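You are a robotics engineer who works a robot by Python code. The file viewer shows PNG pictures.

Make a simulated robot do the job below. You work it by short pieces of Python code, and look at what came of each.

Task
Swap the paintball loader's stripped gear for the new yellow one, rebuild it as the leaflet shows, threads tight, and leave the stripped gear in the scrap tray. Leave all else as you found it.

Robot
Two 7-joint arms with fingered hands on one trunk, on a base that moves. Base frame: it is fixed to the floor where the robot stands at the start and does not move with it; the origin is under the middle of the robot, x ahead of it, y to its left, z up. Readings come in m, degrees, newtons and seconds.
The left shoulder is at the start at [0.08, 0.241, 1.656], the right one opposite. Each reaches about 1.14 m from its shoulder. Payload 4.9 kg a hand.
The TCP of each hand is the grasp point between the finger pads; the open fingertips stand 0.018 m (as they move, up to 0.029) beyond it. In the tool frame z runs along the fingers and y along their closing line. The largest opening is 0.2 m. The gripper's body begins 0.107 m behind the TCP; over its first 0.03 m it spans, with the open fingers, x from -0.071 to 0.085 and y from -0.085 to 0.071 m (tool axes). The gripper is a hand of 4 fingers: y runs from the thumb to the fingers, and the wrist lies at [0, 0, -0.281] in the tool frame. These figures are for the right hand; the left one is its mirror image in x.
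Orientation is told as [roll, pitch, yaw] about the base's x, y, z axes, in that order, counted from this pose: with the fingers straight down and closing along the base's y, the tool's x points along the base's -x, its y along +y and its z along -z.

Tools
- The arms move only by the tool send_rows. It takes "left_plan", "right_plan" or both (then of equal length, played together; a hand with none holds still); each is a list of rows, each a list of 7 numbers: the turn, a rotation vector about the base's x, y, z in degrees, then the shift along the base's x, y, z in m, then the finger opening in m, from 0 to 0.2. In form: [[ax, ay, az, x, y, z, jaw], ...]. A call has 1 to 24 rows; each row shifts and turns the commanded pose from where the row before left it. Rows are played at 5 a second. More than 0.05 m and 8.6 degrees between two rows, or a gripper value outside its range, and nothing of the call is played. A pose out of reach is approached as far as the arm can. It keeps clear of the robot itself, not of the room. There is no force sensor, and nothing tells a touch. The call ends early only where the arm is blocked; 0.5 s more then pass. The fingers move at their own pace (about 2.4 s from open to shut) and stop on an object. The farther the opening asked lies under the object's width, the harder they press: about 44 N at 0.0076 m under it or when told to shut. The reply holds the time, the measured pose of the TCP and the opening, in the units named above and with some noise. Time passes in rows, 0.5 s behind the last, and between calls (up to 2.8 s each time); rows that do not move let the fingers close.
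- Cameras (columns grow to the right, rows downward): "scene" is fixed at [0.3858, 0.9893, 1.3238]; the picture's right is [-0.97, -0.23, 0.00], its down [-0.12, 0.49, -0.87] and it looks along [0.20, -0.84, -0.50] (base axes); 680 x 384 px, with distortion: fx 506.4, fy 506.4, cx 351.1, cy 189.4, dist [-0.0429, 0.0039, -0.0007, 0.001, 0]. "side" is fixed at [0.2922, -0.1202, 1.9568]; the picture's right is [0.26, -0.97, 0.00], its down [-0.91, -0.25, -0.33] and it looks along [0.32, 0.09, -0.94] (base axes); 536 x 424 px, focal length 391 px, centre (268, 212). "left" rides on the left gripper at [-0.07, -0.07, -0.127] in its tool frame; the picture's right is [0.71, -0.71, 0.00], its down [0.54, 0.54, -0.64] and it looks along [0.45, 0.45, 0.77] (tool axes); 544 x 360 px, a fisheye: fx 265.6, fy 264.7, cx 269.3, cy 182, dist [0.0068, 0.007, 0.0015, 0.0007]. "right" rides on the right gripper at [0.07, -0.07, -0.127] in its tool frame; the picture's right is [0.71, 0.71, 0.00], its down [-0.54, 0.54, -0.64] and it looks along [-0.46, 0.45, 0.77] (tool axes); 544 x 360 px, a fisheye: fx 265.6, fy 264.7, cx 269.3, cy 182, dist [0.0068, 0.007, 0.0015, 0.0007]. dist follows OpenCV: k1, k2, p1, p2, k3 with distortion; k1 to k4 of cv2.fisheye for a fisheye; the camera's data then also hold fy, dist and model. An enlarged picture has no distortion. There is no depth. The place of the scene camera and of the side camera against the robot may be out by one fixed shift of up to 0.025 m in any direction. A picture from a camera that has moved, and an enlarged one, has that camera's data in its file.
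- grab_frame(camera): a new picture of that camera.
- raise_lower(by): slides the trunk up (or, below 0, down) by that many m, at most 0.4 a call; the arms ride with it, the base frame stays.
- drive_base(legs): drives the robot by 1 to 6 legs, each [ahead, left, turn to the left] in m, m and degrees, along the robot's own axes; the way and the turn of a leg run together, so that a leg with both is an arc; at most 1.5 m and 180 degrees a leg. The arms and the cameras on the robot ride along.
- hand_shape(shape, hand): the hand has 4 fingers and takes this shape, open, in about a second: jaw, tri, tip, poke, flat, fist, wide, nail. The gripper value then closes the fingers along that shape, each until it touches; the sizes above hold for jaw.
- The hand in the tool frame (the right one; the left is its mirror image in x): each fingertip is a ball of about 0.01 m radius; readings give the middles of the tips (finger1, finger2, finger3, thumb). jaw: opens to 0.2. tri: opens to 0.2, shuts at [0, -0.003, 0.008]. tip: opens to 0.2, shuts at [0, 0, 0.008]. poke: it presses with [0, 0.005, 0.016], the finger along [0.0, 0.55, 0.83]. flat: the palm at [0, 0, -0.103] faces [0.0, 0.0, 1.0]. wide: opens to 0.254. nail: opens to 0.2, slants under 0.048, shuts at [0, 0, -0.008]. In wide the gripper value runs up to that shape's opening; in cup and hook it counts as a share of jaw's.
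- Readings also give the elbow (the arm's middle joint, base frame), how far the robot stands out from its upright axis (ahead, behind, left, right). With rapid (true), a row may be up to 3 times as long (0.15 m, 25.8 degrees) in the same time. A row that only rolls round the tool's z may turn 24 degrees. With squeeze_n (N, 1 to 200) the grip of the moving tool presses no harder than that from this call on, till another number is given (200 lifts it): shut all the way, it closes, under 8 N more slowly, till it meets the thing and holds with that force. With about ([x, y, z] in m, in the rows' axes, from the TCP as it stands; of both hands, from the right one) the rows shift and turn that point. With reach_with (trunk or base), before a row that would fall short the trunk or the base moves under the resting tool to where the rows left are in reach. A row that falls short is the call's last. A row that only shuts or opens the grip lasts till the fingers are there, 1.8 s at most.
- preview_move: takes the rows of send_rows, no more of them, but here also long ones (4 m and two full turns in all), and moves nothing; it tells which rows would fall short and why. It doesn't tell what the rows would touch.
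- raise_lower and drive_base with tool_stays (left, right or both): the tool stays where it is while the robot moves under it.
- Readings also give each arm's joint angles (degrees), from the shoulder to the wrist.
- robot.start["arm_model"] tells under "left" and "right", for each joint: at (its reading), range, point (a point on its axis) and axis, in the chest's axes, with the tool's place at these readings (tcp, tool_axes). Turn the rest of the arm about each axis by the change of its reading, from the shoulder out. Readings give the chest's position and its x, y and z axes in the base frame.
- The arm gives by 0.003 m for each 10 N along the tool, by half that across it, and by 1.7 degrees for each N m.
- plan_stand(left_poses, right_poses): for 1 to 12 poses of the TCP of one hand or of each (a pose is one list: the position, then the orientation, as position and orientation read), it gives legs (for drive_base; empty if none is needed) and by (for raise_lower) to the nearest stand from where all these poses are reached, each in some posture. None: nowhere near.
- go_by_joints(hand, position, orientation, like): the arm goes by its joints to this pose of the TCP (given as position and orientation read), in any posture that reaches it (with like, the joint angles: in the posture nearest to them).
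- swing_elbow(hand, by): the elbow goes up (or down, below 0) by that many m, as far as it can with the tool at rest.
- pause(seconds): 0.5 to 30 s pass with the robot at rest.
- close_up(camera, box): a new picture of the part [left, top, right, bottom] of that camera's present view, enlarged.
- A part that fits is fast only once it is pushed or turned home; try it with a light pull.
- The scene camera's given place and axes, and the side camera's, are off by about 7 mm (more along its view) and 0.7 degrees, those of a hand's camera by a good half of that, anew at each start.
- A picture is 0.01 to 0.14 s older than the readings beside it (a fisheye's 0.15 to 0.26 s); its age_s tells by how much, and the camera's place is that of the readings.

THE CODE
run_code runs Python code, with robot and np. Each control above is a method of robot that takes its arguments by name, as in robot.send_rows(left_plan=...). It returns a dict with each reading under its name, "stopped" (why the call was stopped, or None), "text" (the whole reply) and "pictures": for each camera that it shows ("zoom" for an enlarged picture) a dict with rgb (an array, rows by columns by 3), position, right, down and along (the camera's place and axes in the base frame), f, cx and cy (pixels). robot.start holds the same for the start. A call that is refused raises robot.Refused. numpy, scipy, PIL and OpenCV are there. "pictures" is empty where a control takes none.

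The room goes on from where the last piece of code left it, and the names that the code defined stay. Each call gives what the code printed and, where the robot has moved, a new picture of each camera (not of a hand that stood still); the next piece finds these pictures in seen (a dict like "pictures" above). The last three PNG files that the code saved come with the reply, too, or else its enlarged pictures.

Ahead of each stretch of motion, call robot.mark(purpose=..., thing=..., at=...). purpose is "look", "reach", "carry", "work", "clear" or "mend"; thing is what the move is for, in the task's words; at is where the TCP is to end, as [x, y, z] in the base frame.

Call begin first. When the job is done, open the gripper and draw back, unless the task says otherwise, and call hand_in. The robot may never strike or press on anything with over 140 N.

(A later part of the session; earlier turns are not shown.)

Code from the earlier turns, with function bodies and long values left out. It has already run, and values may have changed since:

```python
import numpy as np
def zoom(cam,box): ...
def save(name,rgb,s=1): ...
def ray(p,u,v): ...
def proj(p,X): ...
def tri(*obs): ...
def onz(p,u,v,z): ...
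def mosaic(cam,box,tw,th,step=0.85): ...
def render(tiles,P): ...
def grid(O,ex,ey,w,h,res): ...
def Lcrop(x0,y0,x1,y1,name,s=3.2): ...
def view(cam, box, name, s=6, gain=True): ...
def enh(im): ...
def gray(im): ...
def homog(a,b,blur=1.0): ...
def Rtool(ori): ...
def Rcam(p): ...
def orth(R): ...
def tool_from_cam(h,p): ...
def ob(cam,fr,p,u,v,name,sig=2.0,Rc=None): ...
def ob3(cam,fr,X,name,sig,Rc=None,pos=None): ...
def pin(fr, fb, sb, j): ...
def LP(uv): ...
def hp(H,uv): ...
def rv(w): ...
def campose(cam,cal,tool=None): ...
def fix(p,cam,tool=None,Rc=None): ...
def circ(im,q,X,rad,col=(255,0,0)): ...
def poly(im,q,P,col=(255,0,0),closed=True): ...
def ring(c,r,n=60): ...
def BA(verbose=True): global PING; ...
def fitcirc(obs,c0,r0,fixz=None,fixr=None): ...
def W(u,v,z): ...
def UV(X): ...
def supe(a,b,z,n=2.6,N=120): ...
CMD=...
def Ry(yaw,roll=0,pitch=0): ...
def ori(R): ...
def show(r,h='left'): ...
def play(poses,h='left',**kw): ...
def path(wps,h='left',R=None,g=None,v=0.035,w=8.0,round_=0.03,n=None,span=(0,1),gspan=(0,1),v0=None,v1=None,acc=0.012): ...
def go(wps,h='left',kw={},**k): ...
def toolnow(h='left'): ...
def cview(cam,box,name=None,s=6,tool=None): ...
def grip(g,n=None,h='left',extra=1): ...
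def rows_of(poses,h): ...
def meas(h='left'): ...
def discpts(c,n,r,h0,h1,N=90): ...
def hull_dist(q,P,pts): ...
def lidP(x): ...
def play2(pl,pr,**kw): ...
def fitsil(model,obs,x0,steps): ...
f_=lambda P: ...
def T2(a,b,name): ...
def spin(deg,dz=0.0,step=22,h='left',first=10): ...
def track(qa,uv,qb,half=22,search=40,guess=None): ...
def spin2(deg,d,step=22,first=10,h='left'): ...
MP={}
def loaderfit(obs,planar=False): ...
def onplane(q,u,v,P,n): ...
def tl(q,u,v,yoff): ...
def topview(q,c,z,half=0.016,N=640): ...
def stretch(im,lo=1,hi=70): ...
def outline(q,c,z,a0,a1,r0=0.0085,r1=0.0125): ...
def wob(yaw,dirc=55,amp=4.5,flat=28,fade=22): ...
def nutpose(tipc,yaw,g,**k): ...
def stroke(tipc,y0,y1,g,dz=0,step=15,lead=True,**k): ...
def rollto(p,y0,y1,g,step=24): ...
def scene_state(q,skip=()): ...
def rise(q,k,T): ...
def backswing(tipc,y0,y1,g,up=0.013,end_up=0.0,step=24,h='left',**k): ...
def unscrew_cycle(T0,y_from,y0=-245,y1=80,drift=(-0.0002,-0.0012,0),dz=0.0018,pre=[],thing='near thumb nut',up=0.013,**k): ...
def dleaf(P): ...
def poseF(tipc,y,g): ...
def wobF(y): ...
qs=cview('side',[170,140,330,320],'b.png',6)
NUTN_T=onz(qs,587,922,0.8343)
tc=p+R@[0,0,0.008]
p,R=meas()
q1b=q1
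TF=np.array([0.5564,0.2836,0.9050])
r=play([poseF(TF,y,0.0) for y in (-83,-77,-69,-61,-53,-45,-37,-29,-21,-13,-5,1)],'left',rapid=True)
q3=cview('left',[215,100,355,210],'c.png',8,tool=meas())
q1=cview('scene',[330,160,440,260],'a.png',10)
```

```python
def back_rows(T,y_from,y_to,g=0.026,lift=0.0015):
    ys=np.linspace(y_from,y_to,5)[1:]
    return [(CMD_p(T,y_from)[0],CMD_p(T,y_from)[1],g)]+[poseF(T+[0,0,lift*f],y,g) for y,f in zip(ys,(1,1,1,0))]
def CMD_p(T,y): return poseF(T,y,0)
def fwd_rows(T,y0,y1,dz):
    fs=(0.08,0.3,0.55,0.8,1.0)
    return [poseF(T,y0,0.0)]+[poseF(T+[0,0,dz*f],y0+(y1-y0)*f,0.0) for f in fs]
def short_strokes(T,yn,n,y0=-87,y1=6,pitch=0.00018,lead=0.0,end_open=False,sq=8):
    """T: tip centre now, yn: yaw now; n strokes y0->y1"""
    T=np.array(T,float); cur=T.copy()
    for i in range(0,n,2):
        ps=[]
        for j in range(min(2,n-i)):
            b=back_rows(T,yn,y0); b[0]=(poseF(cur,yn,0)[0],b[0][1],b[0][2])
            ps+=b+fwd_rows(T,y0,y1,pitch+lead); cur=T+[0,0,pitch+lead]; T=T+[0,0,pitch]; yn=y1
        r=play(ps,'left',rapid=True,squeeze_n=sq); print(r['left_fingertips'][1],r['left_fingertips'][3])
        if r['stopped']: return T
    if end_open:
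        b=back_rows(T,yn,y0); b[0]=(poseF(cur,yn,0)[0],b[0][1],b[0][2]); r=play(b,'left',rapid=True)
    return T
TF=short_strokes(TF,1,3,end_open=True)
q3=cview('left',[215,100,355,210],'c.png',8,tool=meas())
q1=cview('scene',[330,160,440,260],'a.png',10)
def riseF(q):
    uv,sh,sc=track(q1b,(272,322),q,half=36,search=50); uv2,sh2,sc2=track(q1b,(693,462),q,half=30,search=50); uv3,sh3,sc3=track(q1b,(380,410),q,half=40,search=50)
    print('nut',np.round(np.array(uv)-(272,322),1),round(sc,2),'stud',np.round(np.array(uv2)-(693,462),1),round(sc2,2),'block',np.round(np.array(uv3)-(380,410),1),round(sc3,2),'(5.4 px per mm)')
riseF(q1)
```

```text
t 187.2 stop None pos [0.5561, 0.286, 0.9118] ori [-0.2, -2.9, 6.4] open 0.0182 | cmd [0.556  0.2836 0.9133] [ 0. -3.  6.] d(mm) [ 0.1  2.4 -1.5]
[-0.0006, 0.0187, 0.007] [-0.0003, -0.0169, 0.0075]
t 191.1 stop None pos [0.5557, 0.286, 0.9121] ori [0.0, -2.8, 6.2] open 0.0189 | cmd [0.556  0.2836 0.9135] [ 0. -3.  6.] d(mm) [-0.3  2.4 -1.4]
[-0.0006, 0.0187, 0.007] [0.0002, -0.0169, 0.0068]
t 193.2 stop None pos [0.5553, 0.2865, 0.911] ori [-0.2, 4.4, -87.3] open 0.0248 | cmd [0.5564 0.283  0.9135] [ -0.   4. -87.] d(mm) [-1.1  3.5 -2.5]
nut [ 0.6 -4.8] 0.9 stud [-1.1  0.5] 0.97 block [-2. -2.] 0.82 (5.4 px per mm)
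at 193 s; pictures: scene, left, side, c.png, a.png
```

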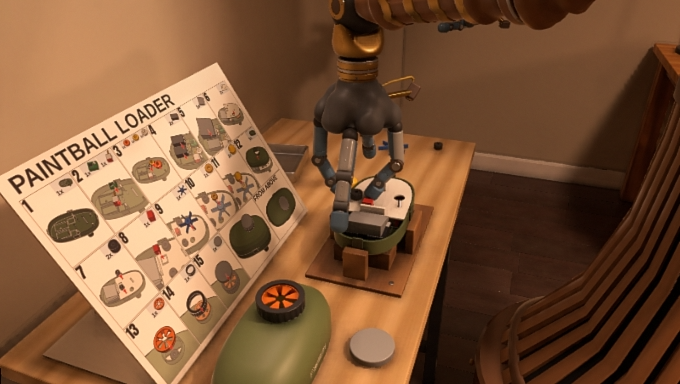

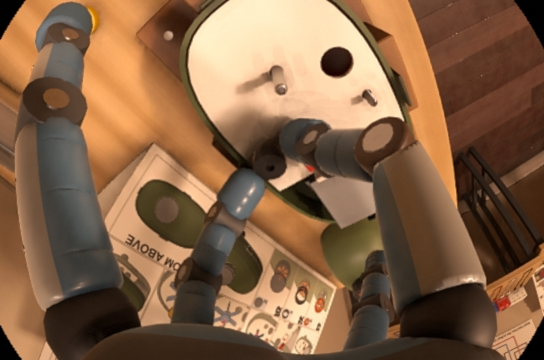

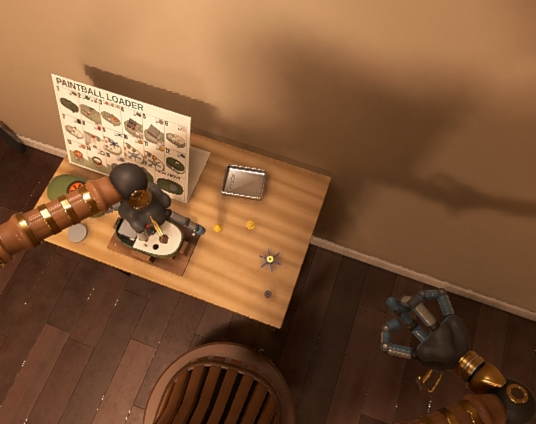

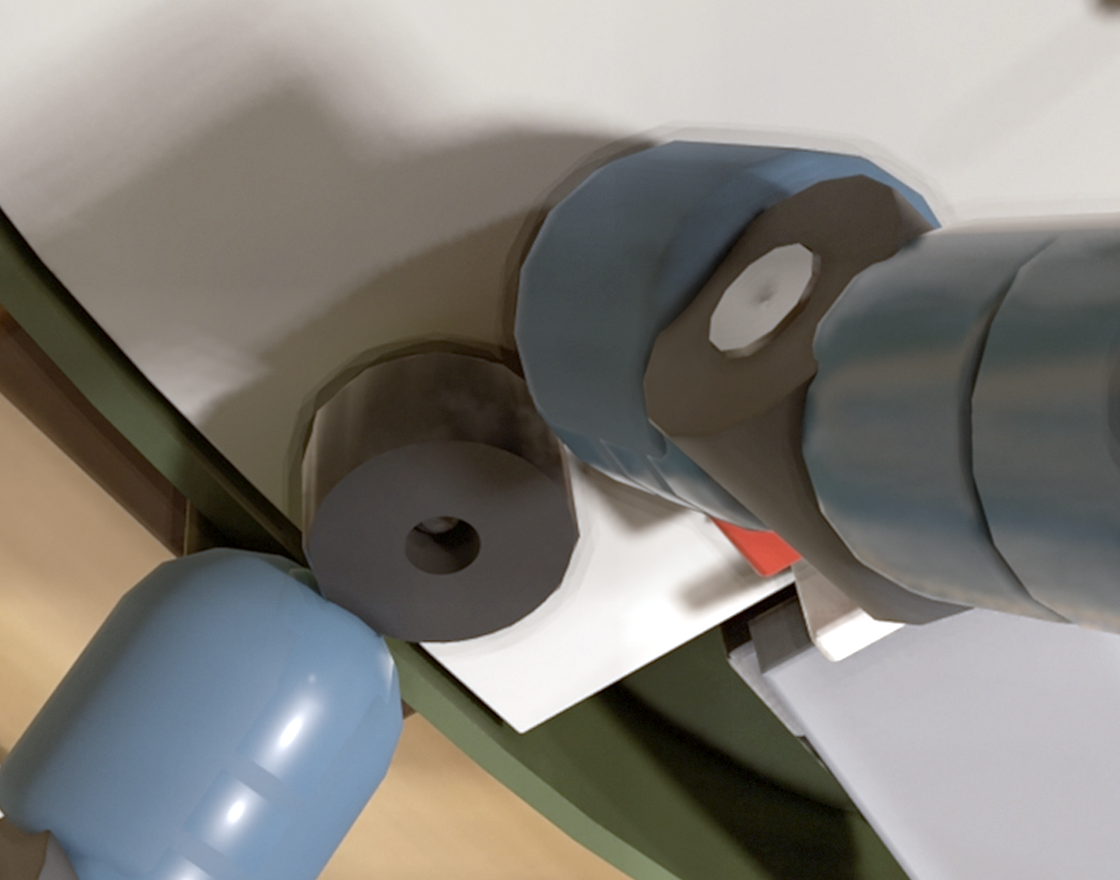

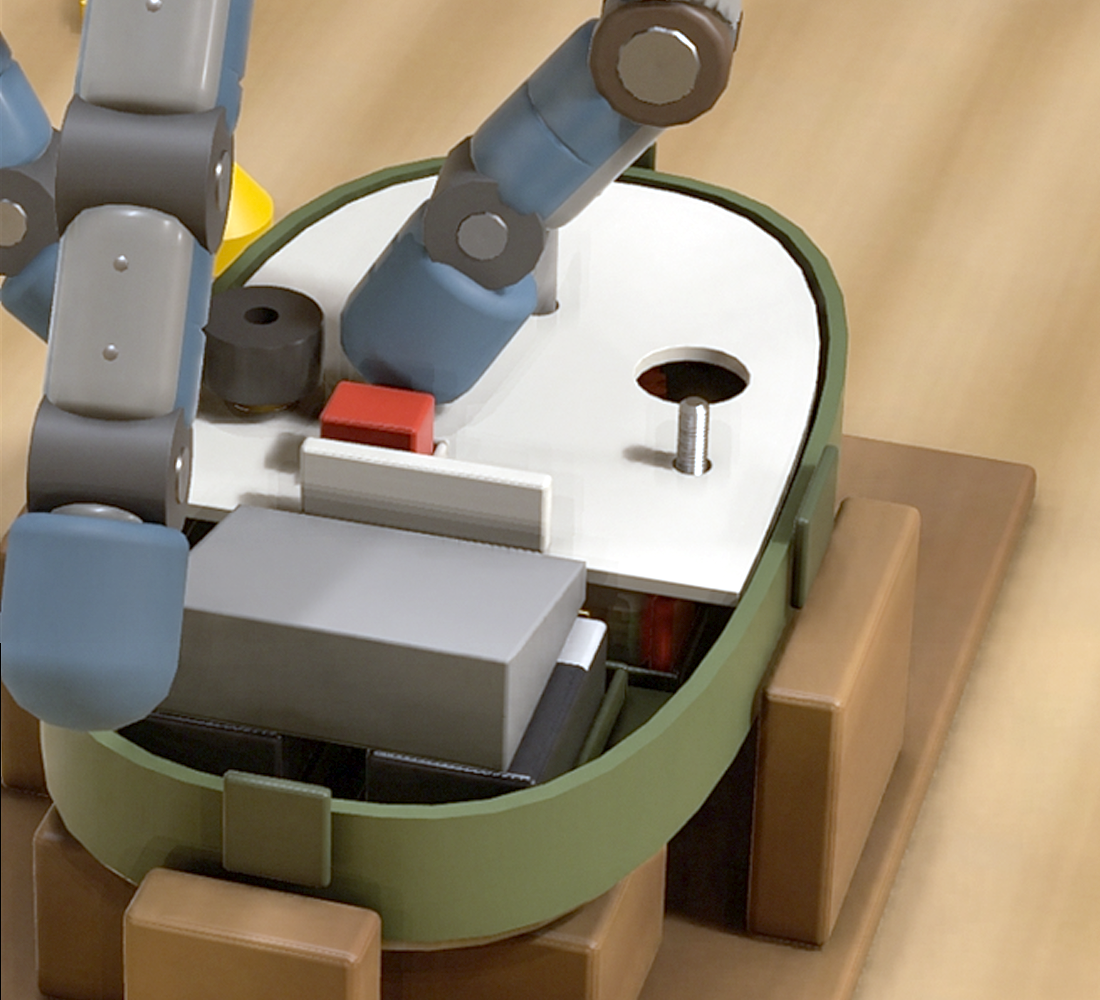

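```python
TF=TF+[0.0003,0.0002,0.0009]
r=play(fwd_rows(TF,-87,6,0.00018),'left',rapid=True); TF=TF+[0,0,0.00018]
TF=short_strokes(TF,6,5,y0=-85,end_open=True)
q3=cview('left',[215,100,355,210],'c.png',8,tool=meas())
q1=cview('scene',[330,160,440,260],'a.png',10)
riseF(q1)
```

```text
t 195.1 stop None pos [0.5551, 0.2863, 0.9112] ori [-0.4, -2.8, 6.5] open 0.017 | cmd [0.5563 0.2838 0.9146] [ 0. -3.  6.] d(mm) [-1.2  2.5 -3.4]
t 202.6 stop None pos [0.5561, 0.2873, 0.913] ori [-0.4, -2.8, 6.6] open 0.0165 | cmd [0.5563 0.2838 0.915 ] [ 0. -3.  6.] d(mm) [-0.2  3.5 -2. ]
[0.0003, 0.0181, 0.0079] [0.0004, -0.0167, 0.0079]
t 210.1 stop None pos [0.5561, 0.2873, 0.9133] ori [-0.5, -2.8, 6.5] open 0.0177 | cmd [0.5563 0.2838 0.9153] [ 0. -3.  6.] d(mm) [-0.2  3.5 -2. ]
[0.0003, 0.0181, 0.0079] [0.0004, -0.0167, 0.0079]
t 214.0 stop None pos [0.5568, 0.2872, 0.9119] ori [-0.3, -2.6, 6.4] open 0.0189 | cmd [0.5563 0.2838 0.9155] [ 0. -3.  6.] d(mm) [ 0.5  3.4 -3.6]
[0.0001, 0.017, 0.0073] [0.0001, -0.0181, 0.0071]
t 216.1 stop None pos [0.5566, 0.2864, 0.9128] ori [-0.2, 4.0, -85.1] open 0.0248 | cmd [0.5567 0.2832 0.9155] [ -0.   4. -85.] d(mm) [-0.1  3.2 -2.7]
nut [ -1. -12.] 0.77 stud [-4.2  0.6] 0.96 block [-5.  -2.3] 0.82 (5.4 px per mm)
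at 216 s; pictures: scene, side, c.png, a.png
```

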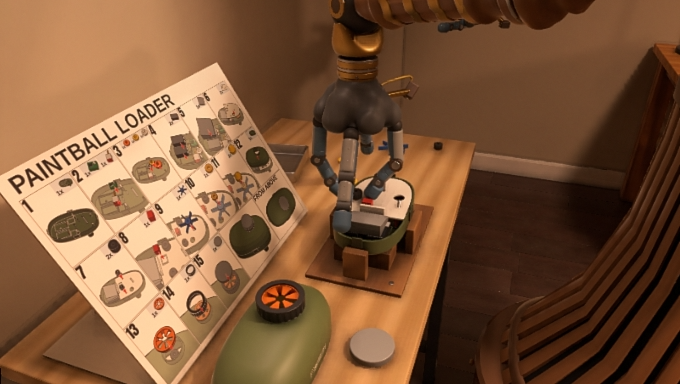

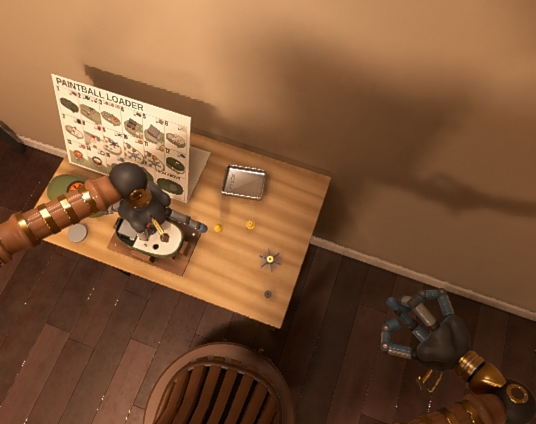

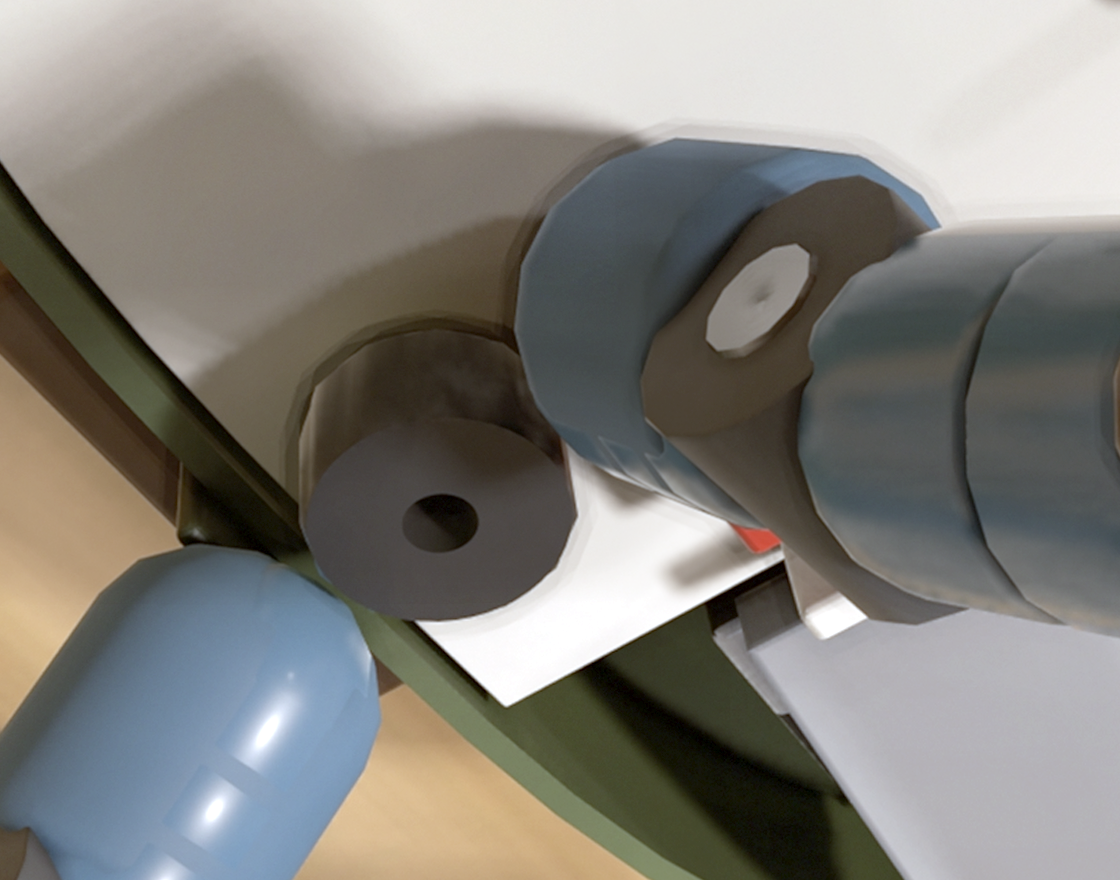

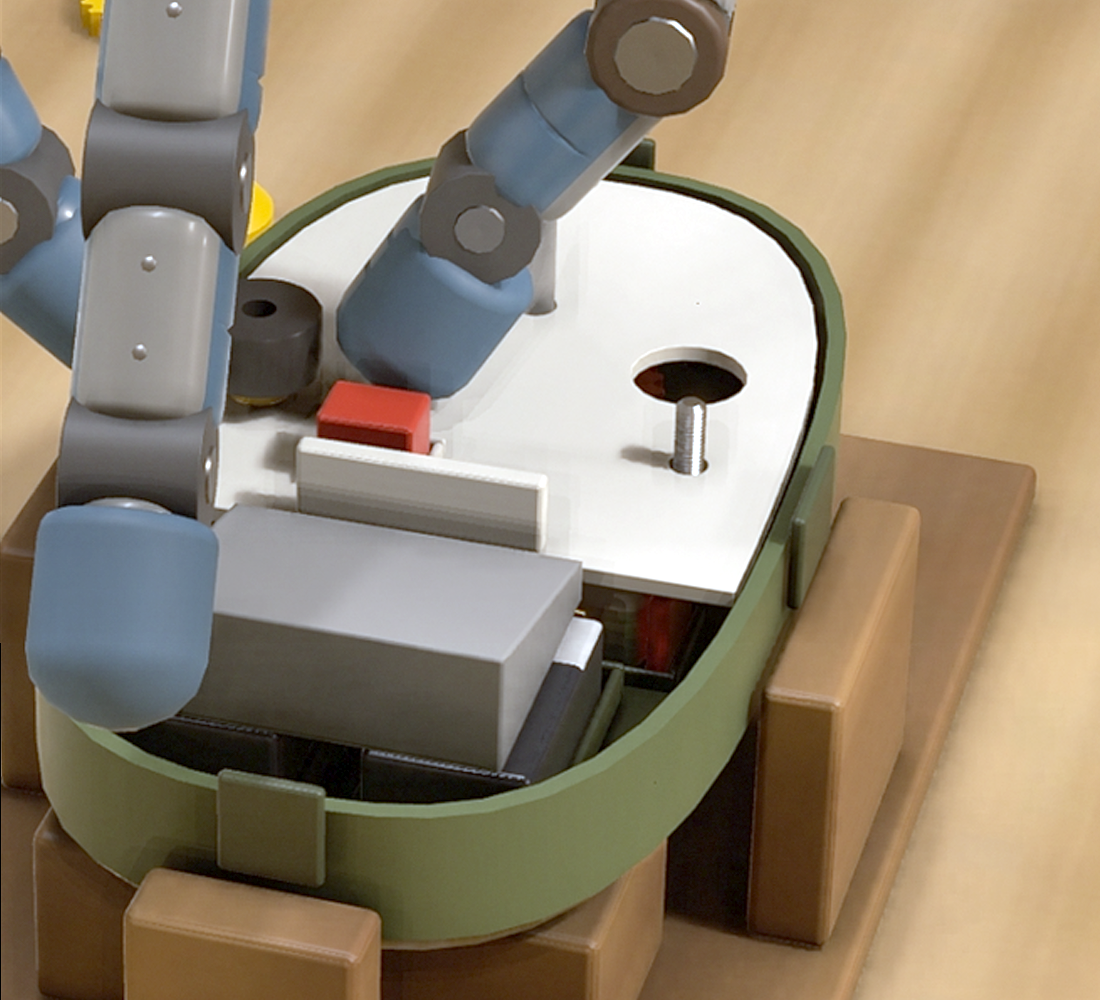

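```python
TF=TF+[0,-0.0003,0]
r=play(fwd_rows(TF,-85,6,0.00018),'left',rapid=True); TF=TF+[0,0,0.00018]
TF=short_strokes(TF,6,4,y0=-85)
TF=short_strokes(TF,6,1,y0=-85,lead=0.002)
q3=cview('left',[215,100,355,210],'c.png',8,tool=meas())
q1=cview('scene',[330,160,440,260],'a.png',10)
q2=cview('side',[100,195,210,280],'b.png',12)
```

```text
t 218.0 stop None pos [0.5571, 0.2862, 0.9124] ori [-0.6, -2.8, 6.4] open 0.0174 | cmd [0.5563 0.2835 0.9157] [ 0. -3.  6.] d(mm) [ 0.8  2.7 -3.3]
t 225.5 stop None pos [0.557, 0.2867, 0.9128] ori [-0.2, -2.8, 6.2] open 0.0174 | cmd [0.5563 0.2835 0.916 ] [ 0. -3.  6.] d(mm) [ 0.7  3.2 -3.2]
[0.0002, 0.0184, 0.008] [0.0, -0.0166, 0.0071]
t 232.4 stop None pos [0.5567, 0.2851, 0.9134] ori [-0.1, -2.7, 6.5] open 0.0175 | cmd [0.5563 0.2835 0.9164] [ 0. -3.  6.] d(mm) [ 0.4  1.6 -3. ]
[0.0002, 0.0184, 0.008] [0.0, -0.0167, 0.0081]
t 236.3 stop None pos [0.5569, 0.2862, 0.9154] ori [-0.6, -2.6, 6.2] open 0.0172 | cmd [0.5563 0.2835 0.9186] [ 0. -3.  6.] d(mm) [ 0.6  2.7 -3.2]
[0.0002, 0.0184, 0.008] [0.0, -0.0167, 0.0081]
at 236 s; pictures: scene, left, side, c.png, a.png, b.png
```

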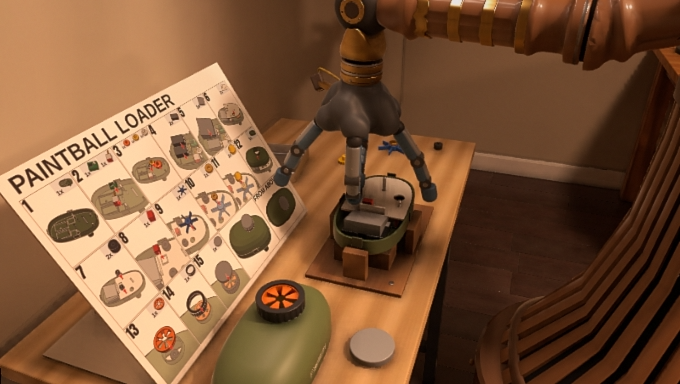

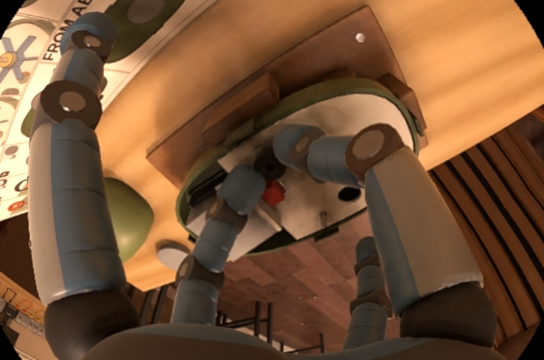

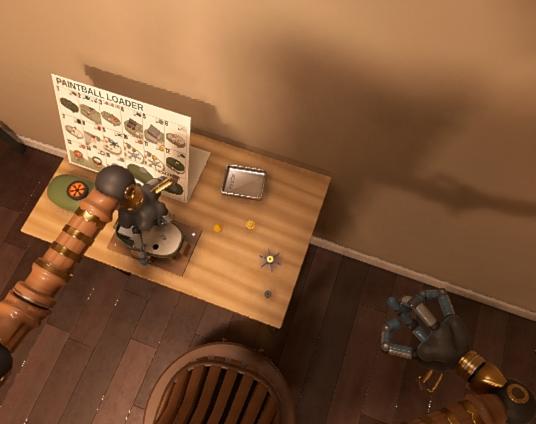

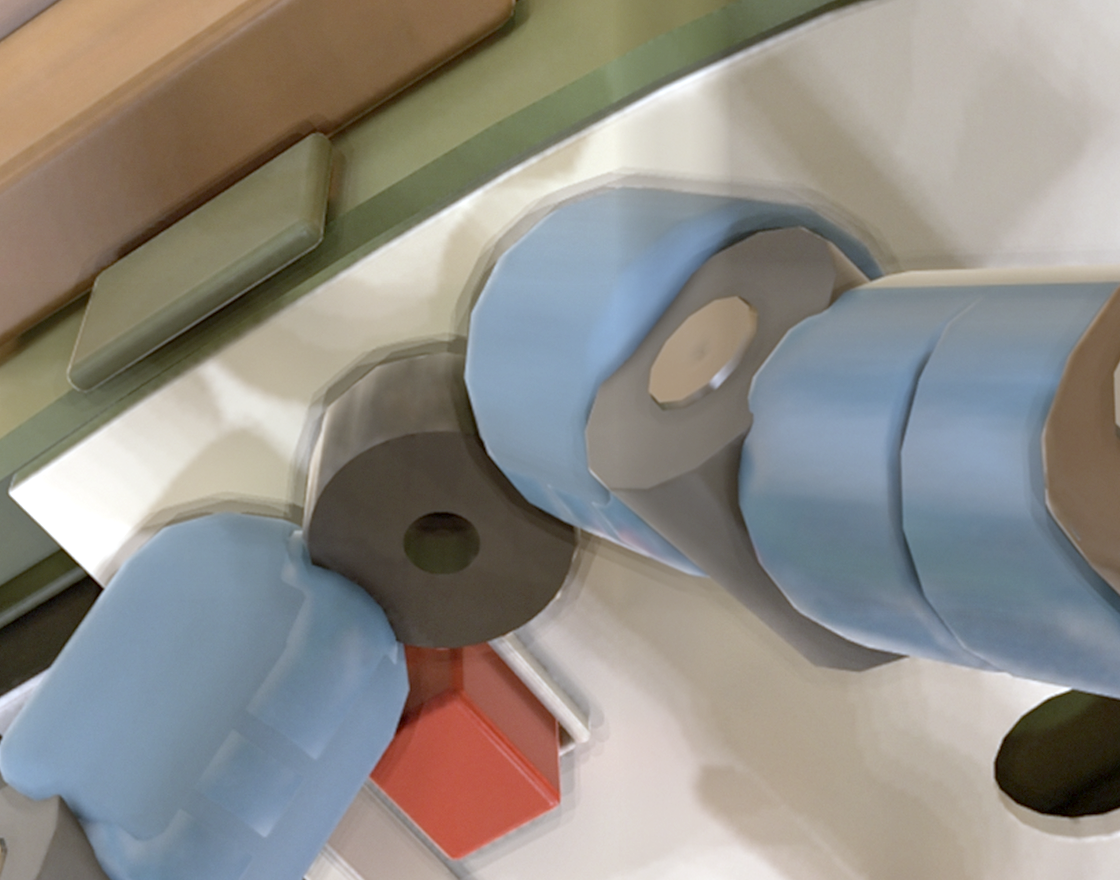

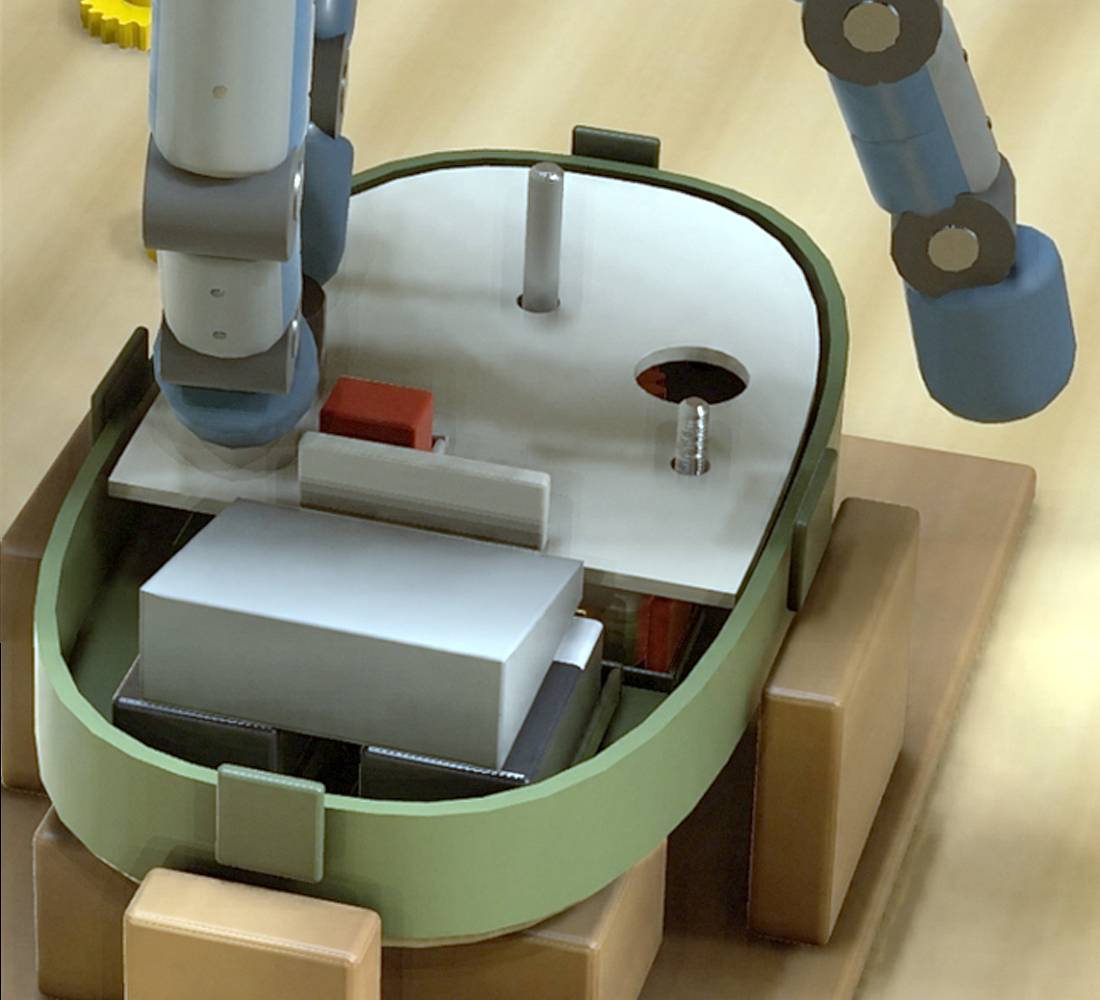

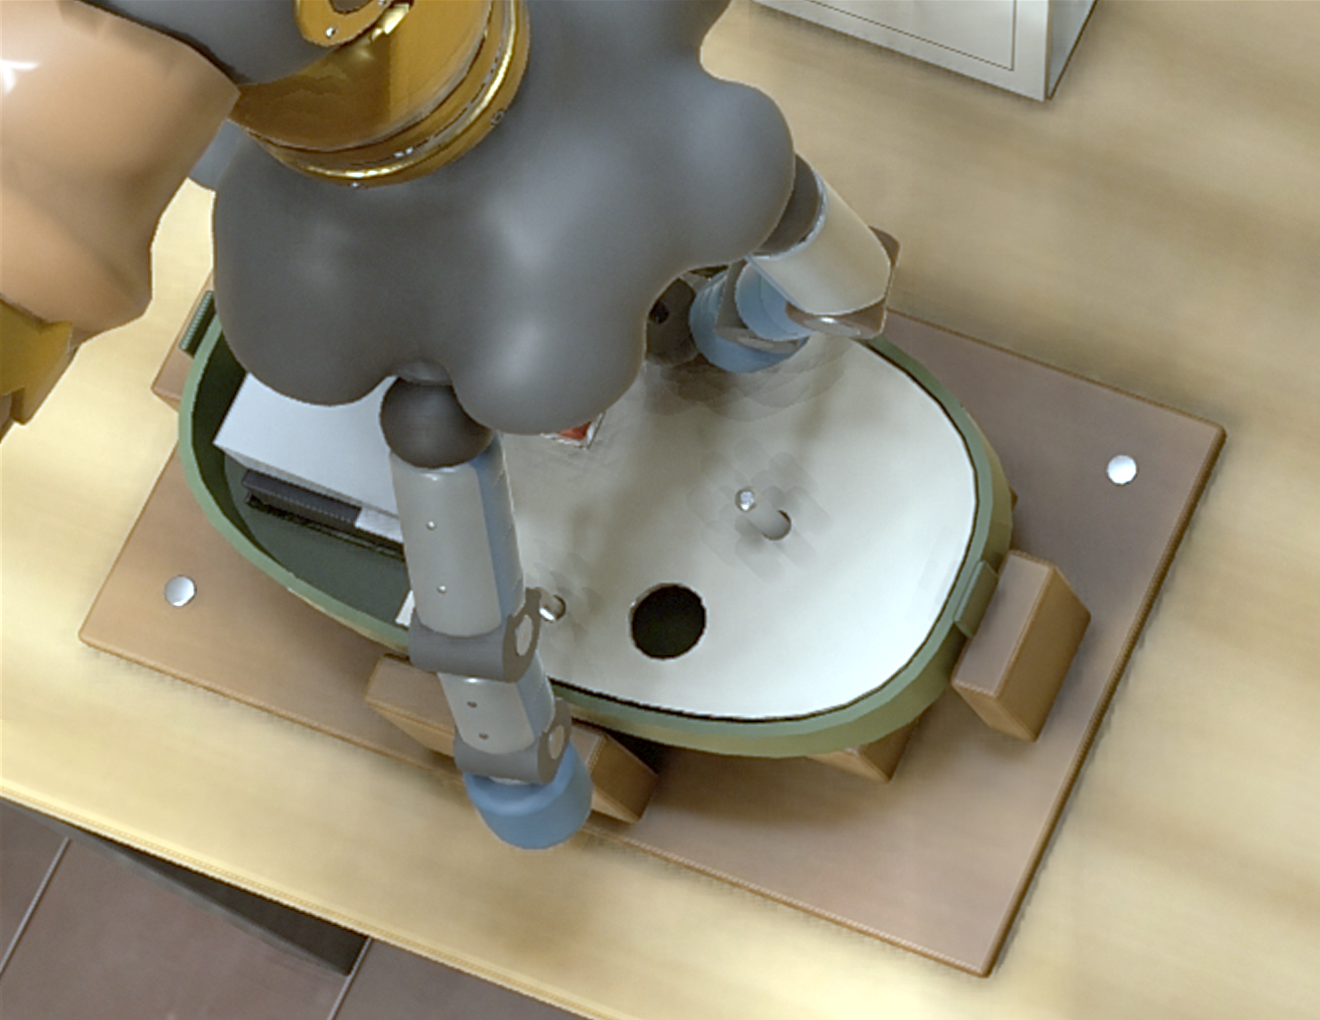

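```python
ps=[poseF(TF,6,0.0)]
keep=dict(CMD['left'])
ps+=back_rows(TF,6,-85)+fwd_rows(TF,-85,6,0.00018); TF=TF+[0,0,0.00018]
ps+=back_rows(TF,6,-85)+fwd_rows(TF,-85,6,0.0018)
r=play(ps,'left',rapid=True); print(r['left_fingertips'])
q3=cview('left',[215,100,355,210],'c.png',8,tool=meas())
q1=cview('scene',[330,160,440,260],'a.png',10)
TL_,x=scene_state(q1,skip=('nutF',))
```

```text
t 244.0 stop None pos [0.5572, 0.2844, 0.9148] ori [-0.3, -2.7, 6.8] open 0.0164 | cmd [0.5563 0.2835 0.9186] [ 0. -3.  6.] d(mm) [ 0.9  0.9 -3.8]
[[-0.1161, 0.0005, 0.006], [0.0005, 0.017, 0.0077], [0.1197, -0.0004, 0.0043], [0.0, -0.0167, 0.0081]]
['plateF', 'plateN', 'rampA', 'rampB', 'rampC']
shift mm [ 0.4 -1.6  0. ] rot deg [ 0.    0.   -1.53] rms mm 0.14
at 244 s; pictures: scene, side, c.png, a.png
```

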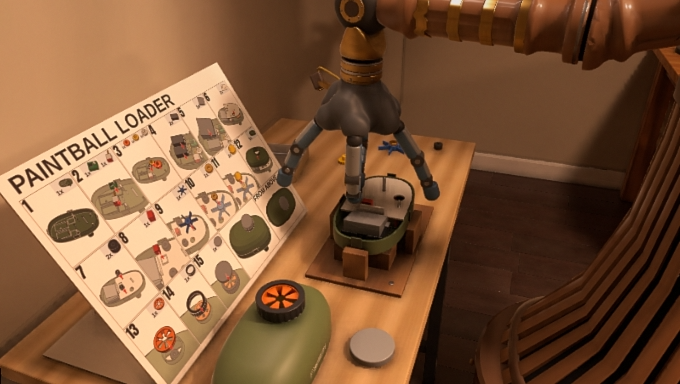

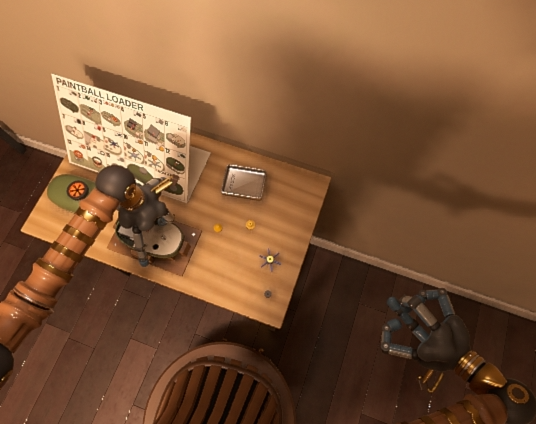

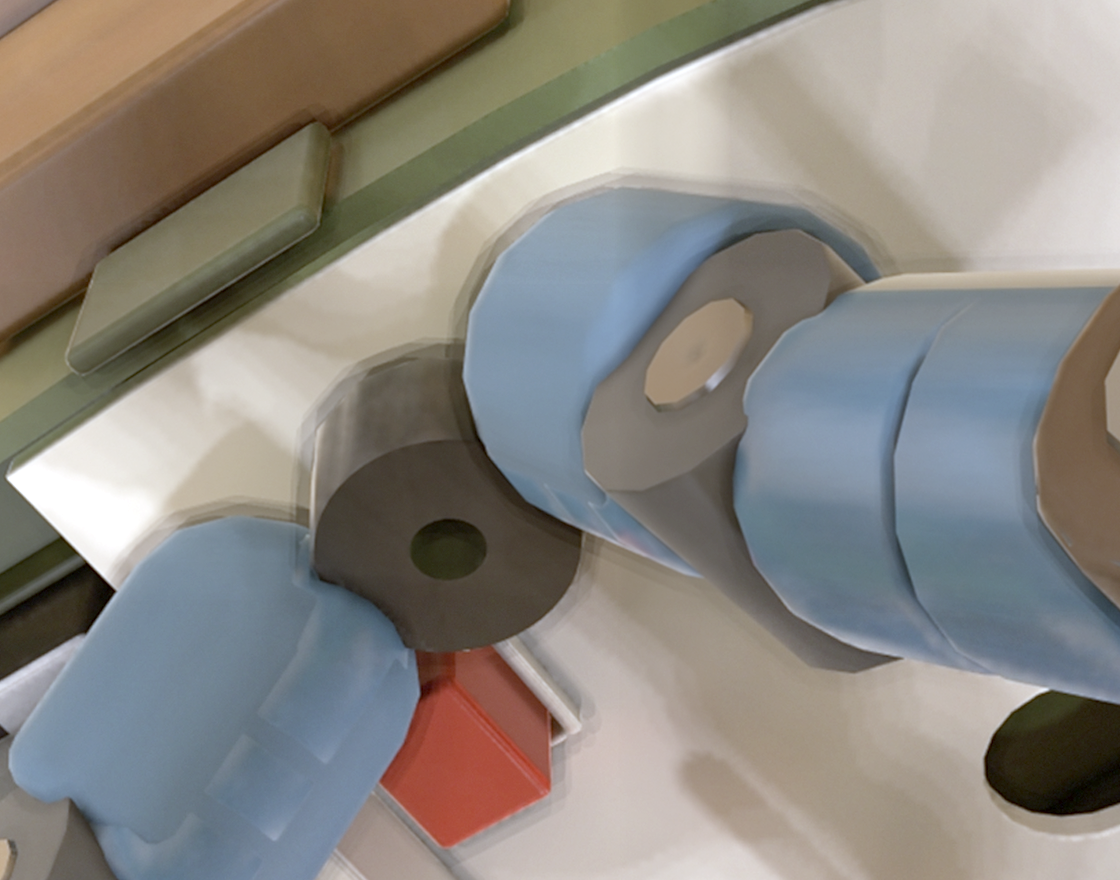

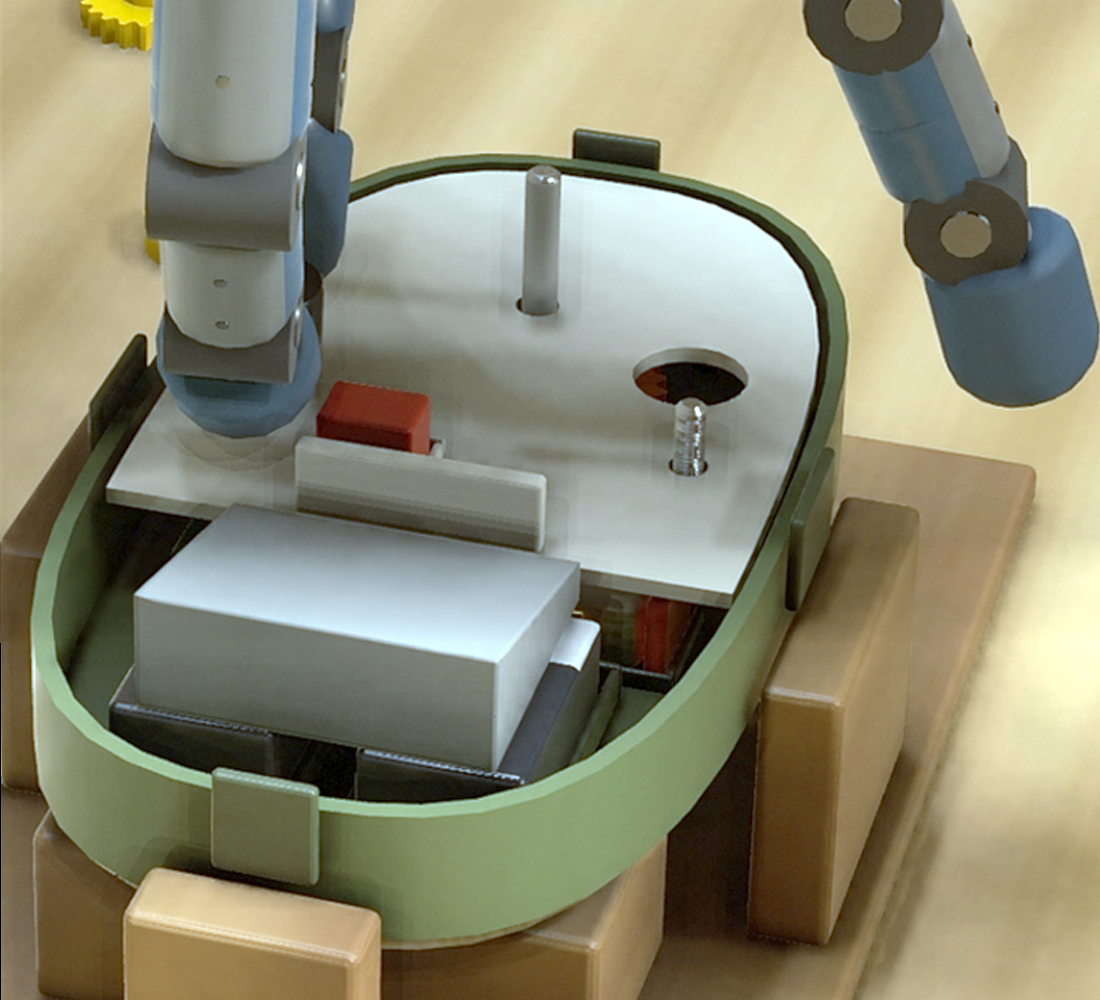

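```python
robot.mark(purpose='carry',thing='far thumb nut',at=[0.565,0.04,0.84])
p=CMD['left']['p'].copy(); R=CMD['left']['R']
r=play([(p+[0,0,z],R,0.0) for z in (0.0015,0.0035,0.006)],'left'); print(r['left_fingertips'])
q1=cview('scene',[330,160,440,260],'a.png',10)
TL_,x=scene_state(q1,skip=('nutF',))
```

```text
t 244.9 stop None pos [0.5571, 0.284, 0.921] ori [-0.1, -2.8, 6.3] open 0.0163 | cmd [0.5563 0.2835 0.9246] [ 0. -3.  6.] d(mm) [ 0.8  0.5 -3.6]
[[-0.1161, 0.0005, 0.006], [0.0005, 0.017, 0.0077], [0.1158, 0.0001, 0.006], [0.0, -0.0167, 0.0081]]
['plateF', 'plateN', 'rampA', 'rampB', 'rampC']
shift mm [ 0.4 -1.7  0. ] rot deg [ 0.    0.   -1.55] rms mm 0.14
at 245 s; pictures: scene, left, side, a.png
```

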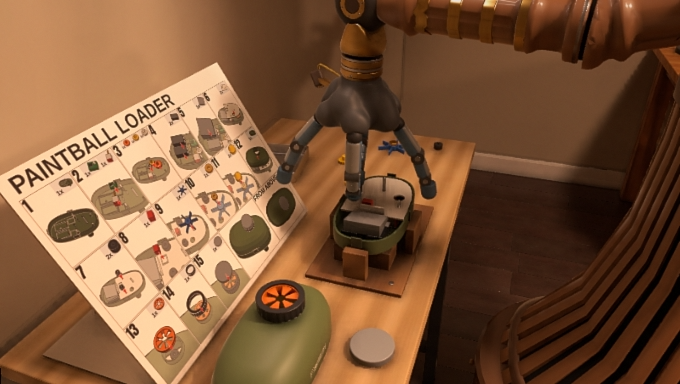

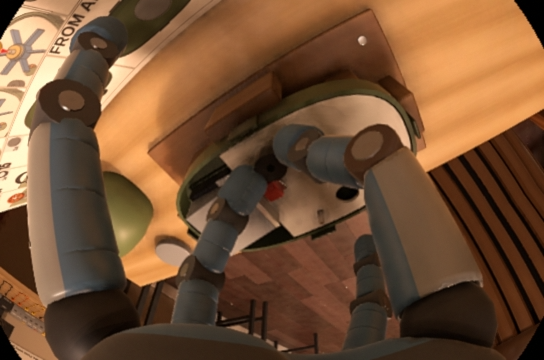

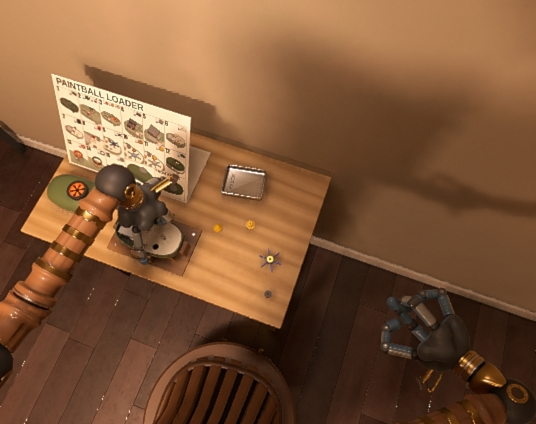

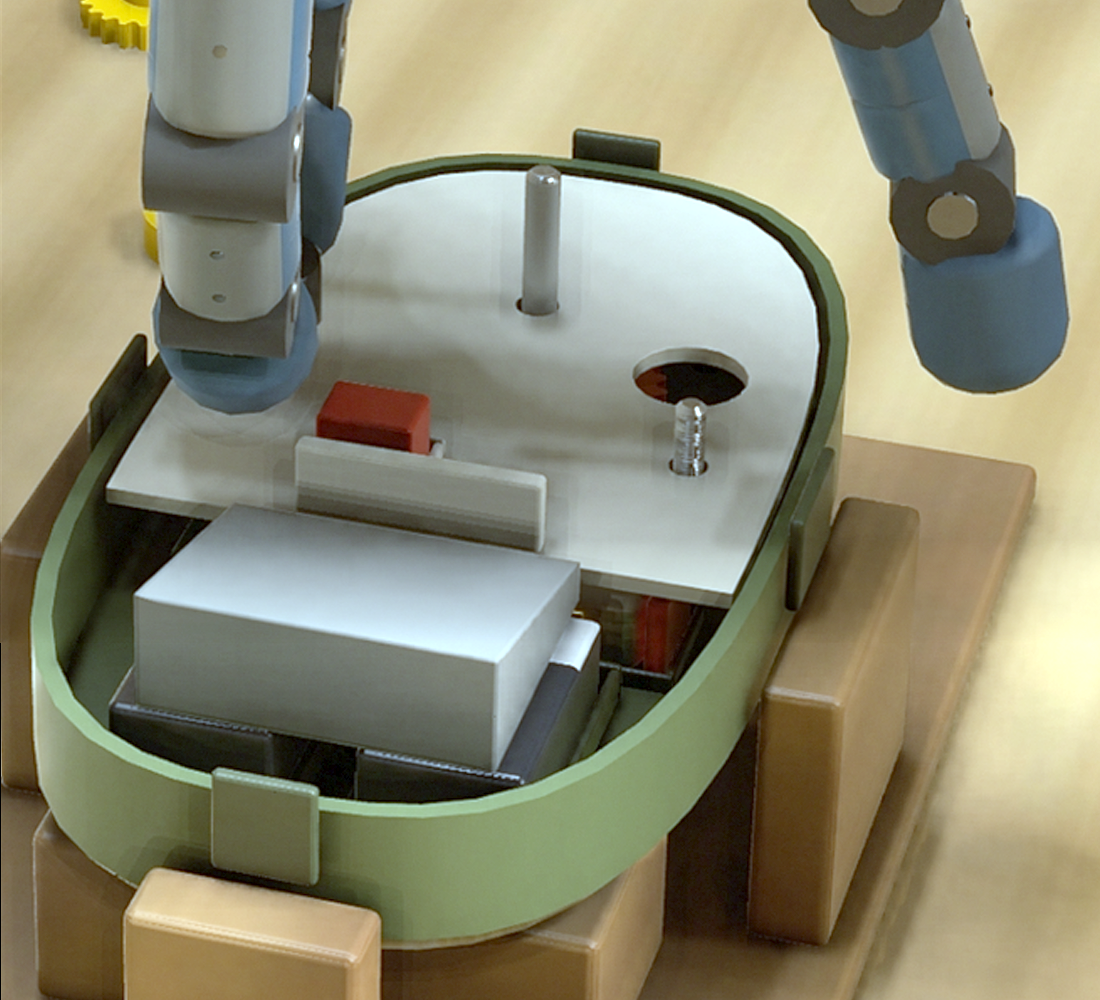

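```python
NUTF_PUT=np.array([0.566,0.028,0.8435])
p=CMD['left']['p'].copy()
r=go([p+[0,0,0.025],[0.562,0.10,0.945],[0.566,0.028,0.885],NUTF_PUT],R=Ry(-25),v=0.04,w=6,span=(0.2,0.75),round_=0.035,v1=0.003)
print(r['left_fingertips'])
q3=cview('left',[215,100,325,210],'c.png',8,tool=meas())
q1=cview('scene',[320,110,400,190],'a.png',10)
```

```text
t 248.2 stop None pos [0.5671, 0.0293, 0.8403] ori [-0.2, 0.1, -24.7] open 0.018 | cmd [0.566  0.028  0.8435] [  0.   0. -25.] d(mm) [ 1.1  1.3 -3.2]
[[-0.1146, 0.0005, 0.0064], [-0.0002, 0.0168, 0.0069], [0.1158, 0.0001, 0.006], [0.0, -0.0167, 0.0081]]
at 248 s; pictures: scene, left, side, c.png, a.png
```

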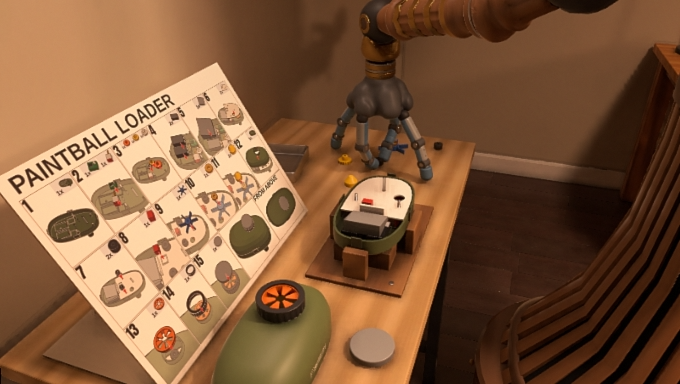

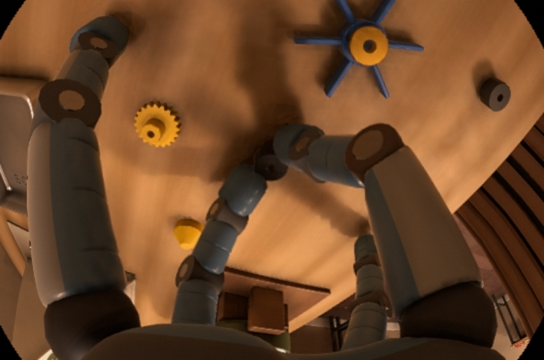

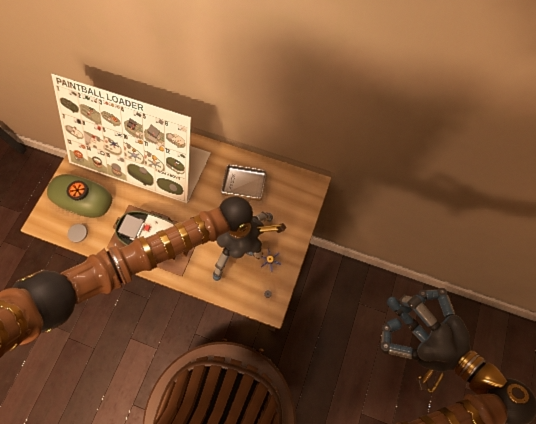

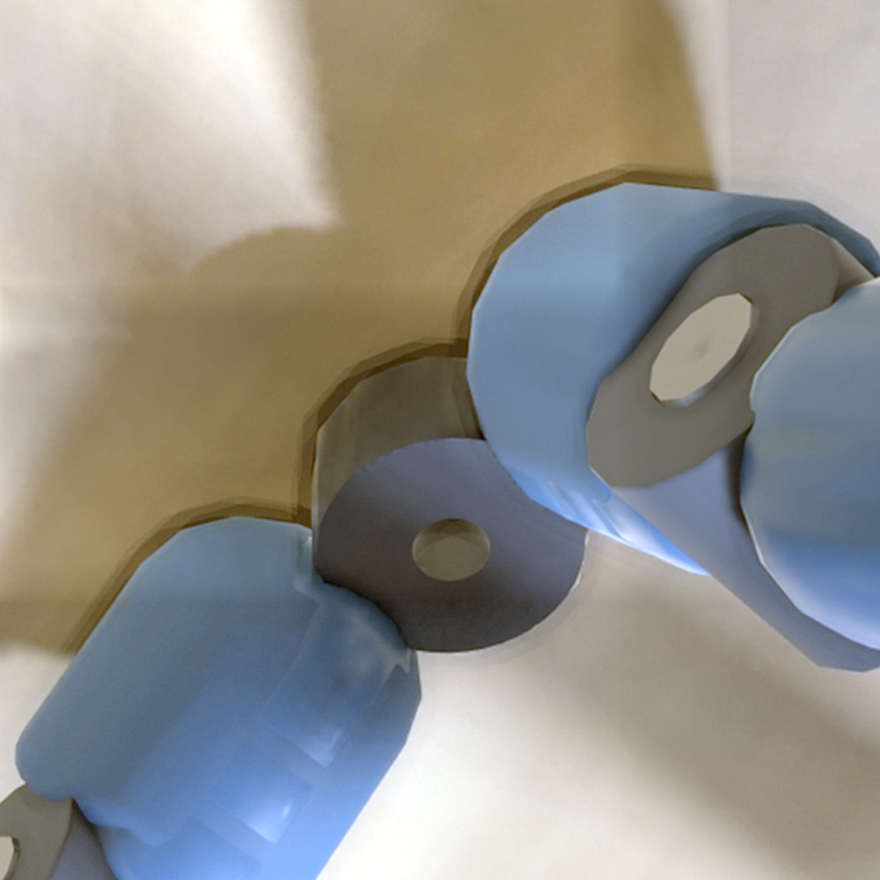

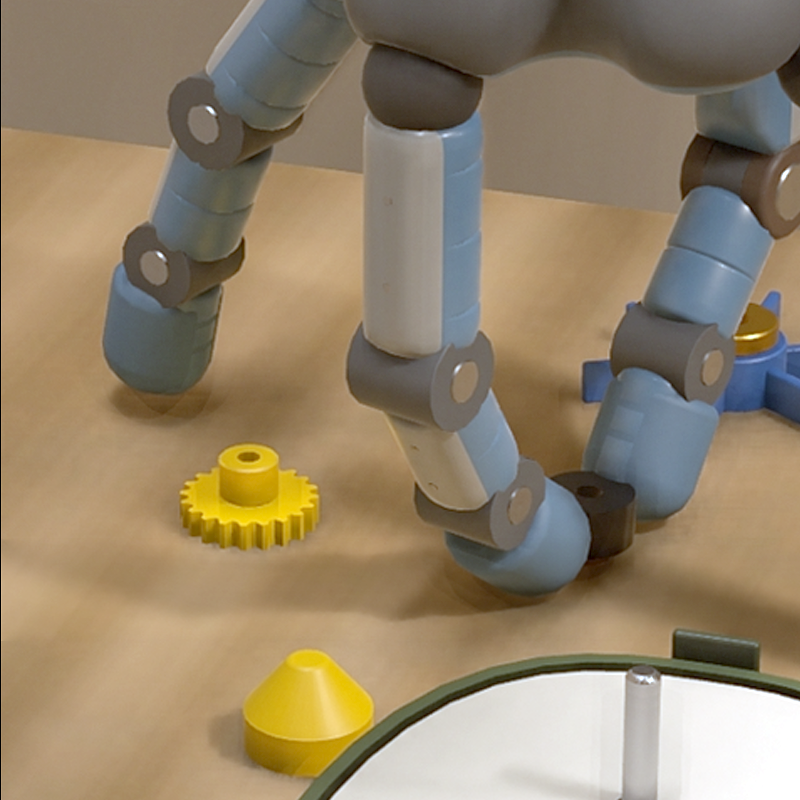

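```python
print(tri((q1,590,491),(q3,451,549)))
A3=cview('scene',[330,160,440,260],'a.png',10)
B3=cview('side',[100,195,210,280],'b.png',12)
TL_,x=scene_state(A3,skip=('nutF',))
for k in MP: print(k,TL_(MP[k]).round(4),proj(A3,TL_(MP[k])).round(0),proj(B3,TL_(MP[k])).round(0))
```

```text
(array([0.5657, 0.029 , 0.8359]), [0.0007, 0.0007])
['plateF', 'plateN', 'rampA', 'rampB', 'rampC', 'ribF', 'ribN']
shift mm [ 0.3 -1.7  0. ] rot deg [ 0.    0.   -1.57] rms mm 0.13
nutF [0.5554 0.2854 0.9038] [261. 316.] [666. 318.]
nutN [0.484  0.2908 0.9035] [691. 386.] [537. 592.]
plateF [0.5731 0.3185 0.8891] [106. 486.] [581. 237.]
plateN [0.4716 0.3264 0.8883] [731. 597.] [397. 620.]
rampA [0.5543 0.3722 0.9058] [136. 594.] [323. 231.]
rampB [0.4991 0.3766 0.9054] [497. 661.] [219. 440.]
rampC [0.4949 0.3275 0.8919] [581. 562.] [424. 523.]
ribF [0.5419 0.3196 0.9011] [296. 448.] [515. 338.]
ribN [0.5024 0.3221 0.9011] [541. 488.] [445. 489.]
cone [0.5165 0.2464 0.9278] [544. 101.] [737. 481.]
at 248 s; pictures: a.png, b.png
```

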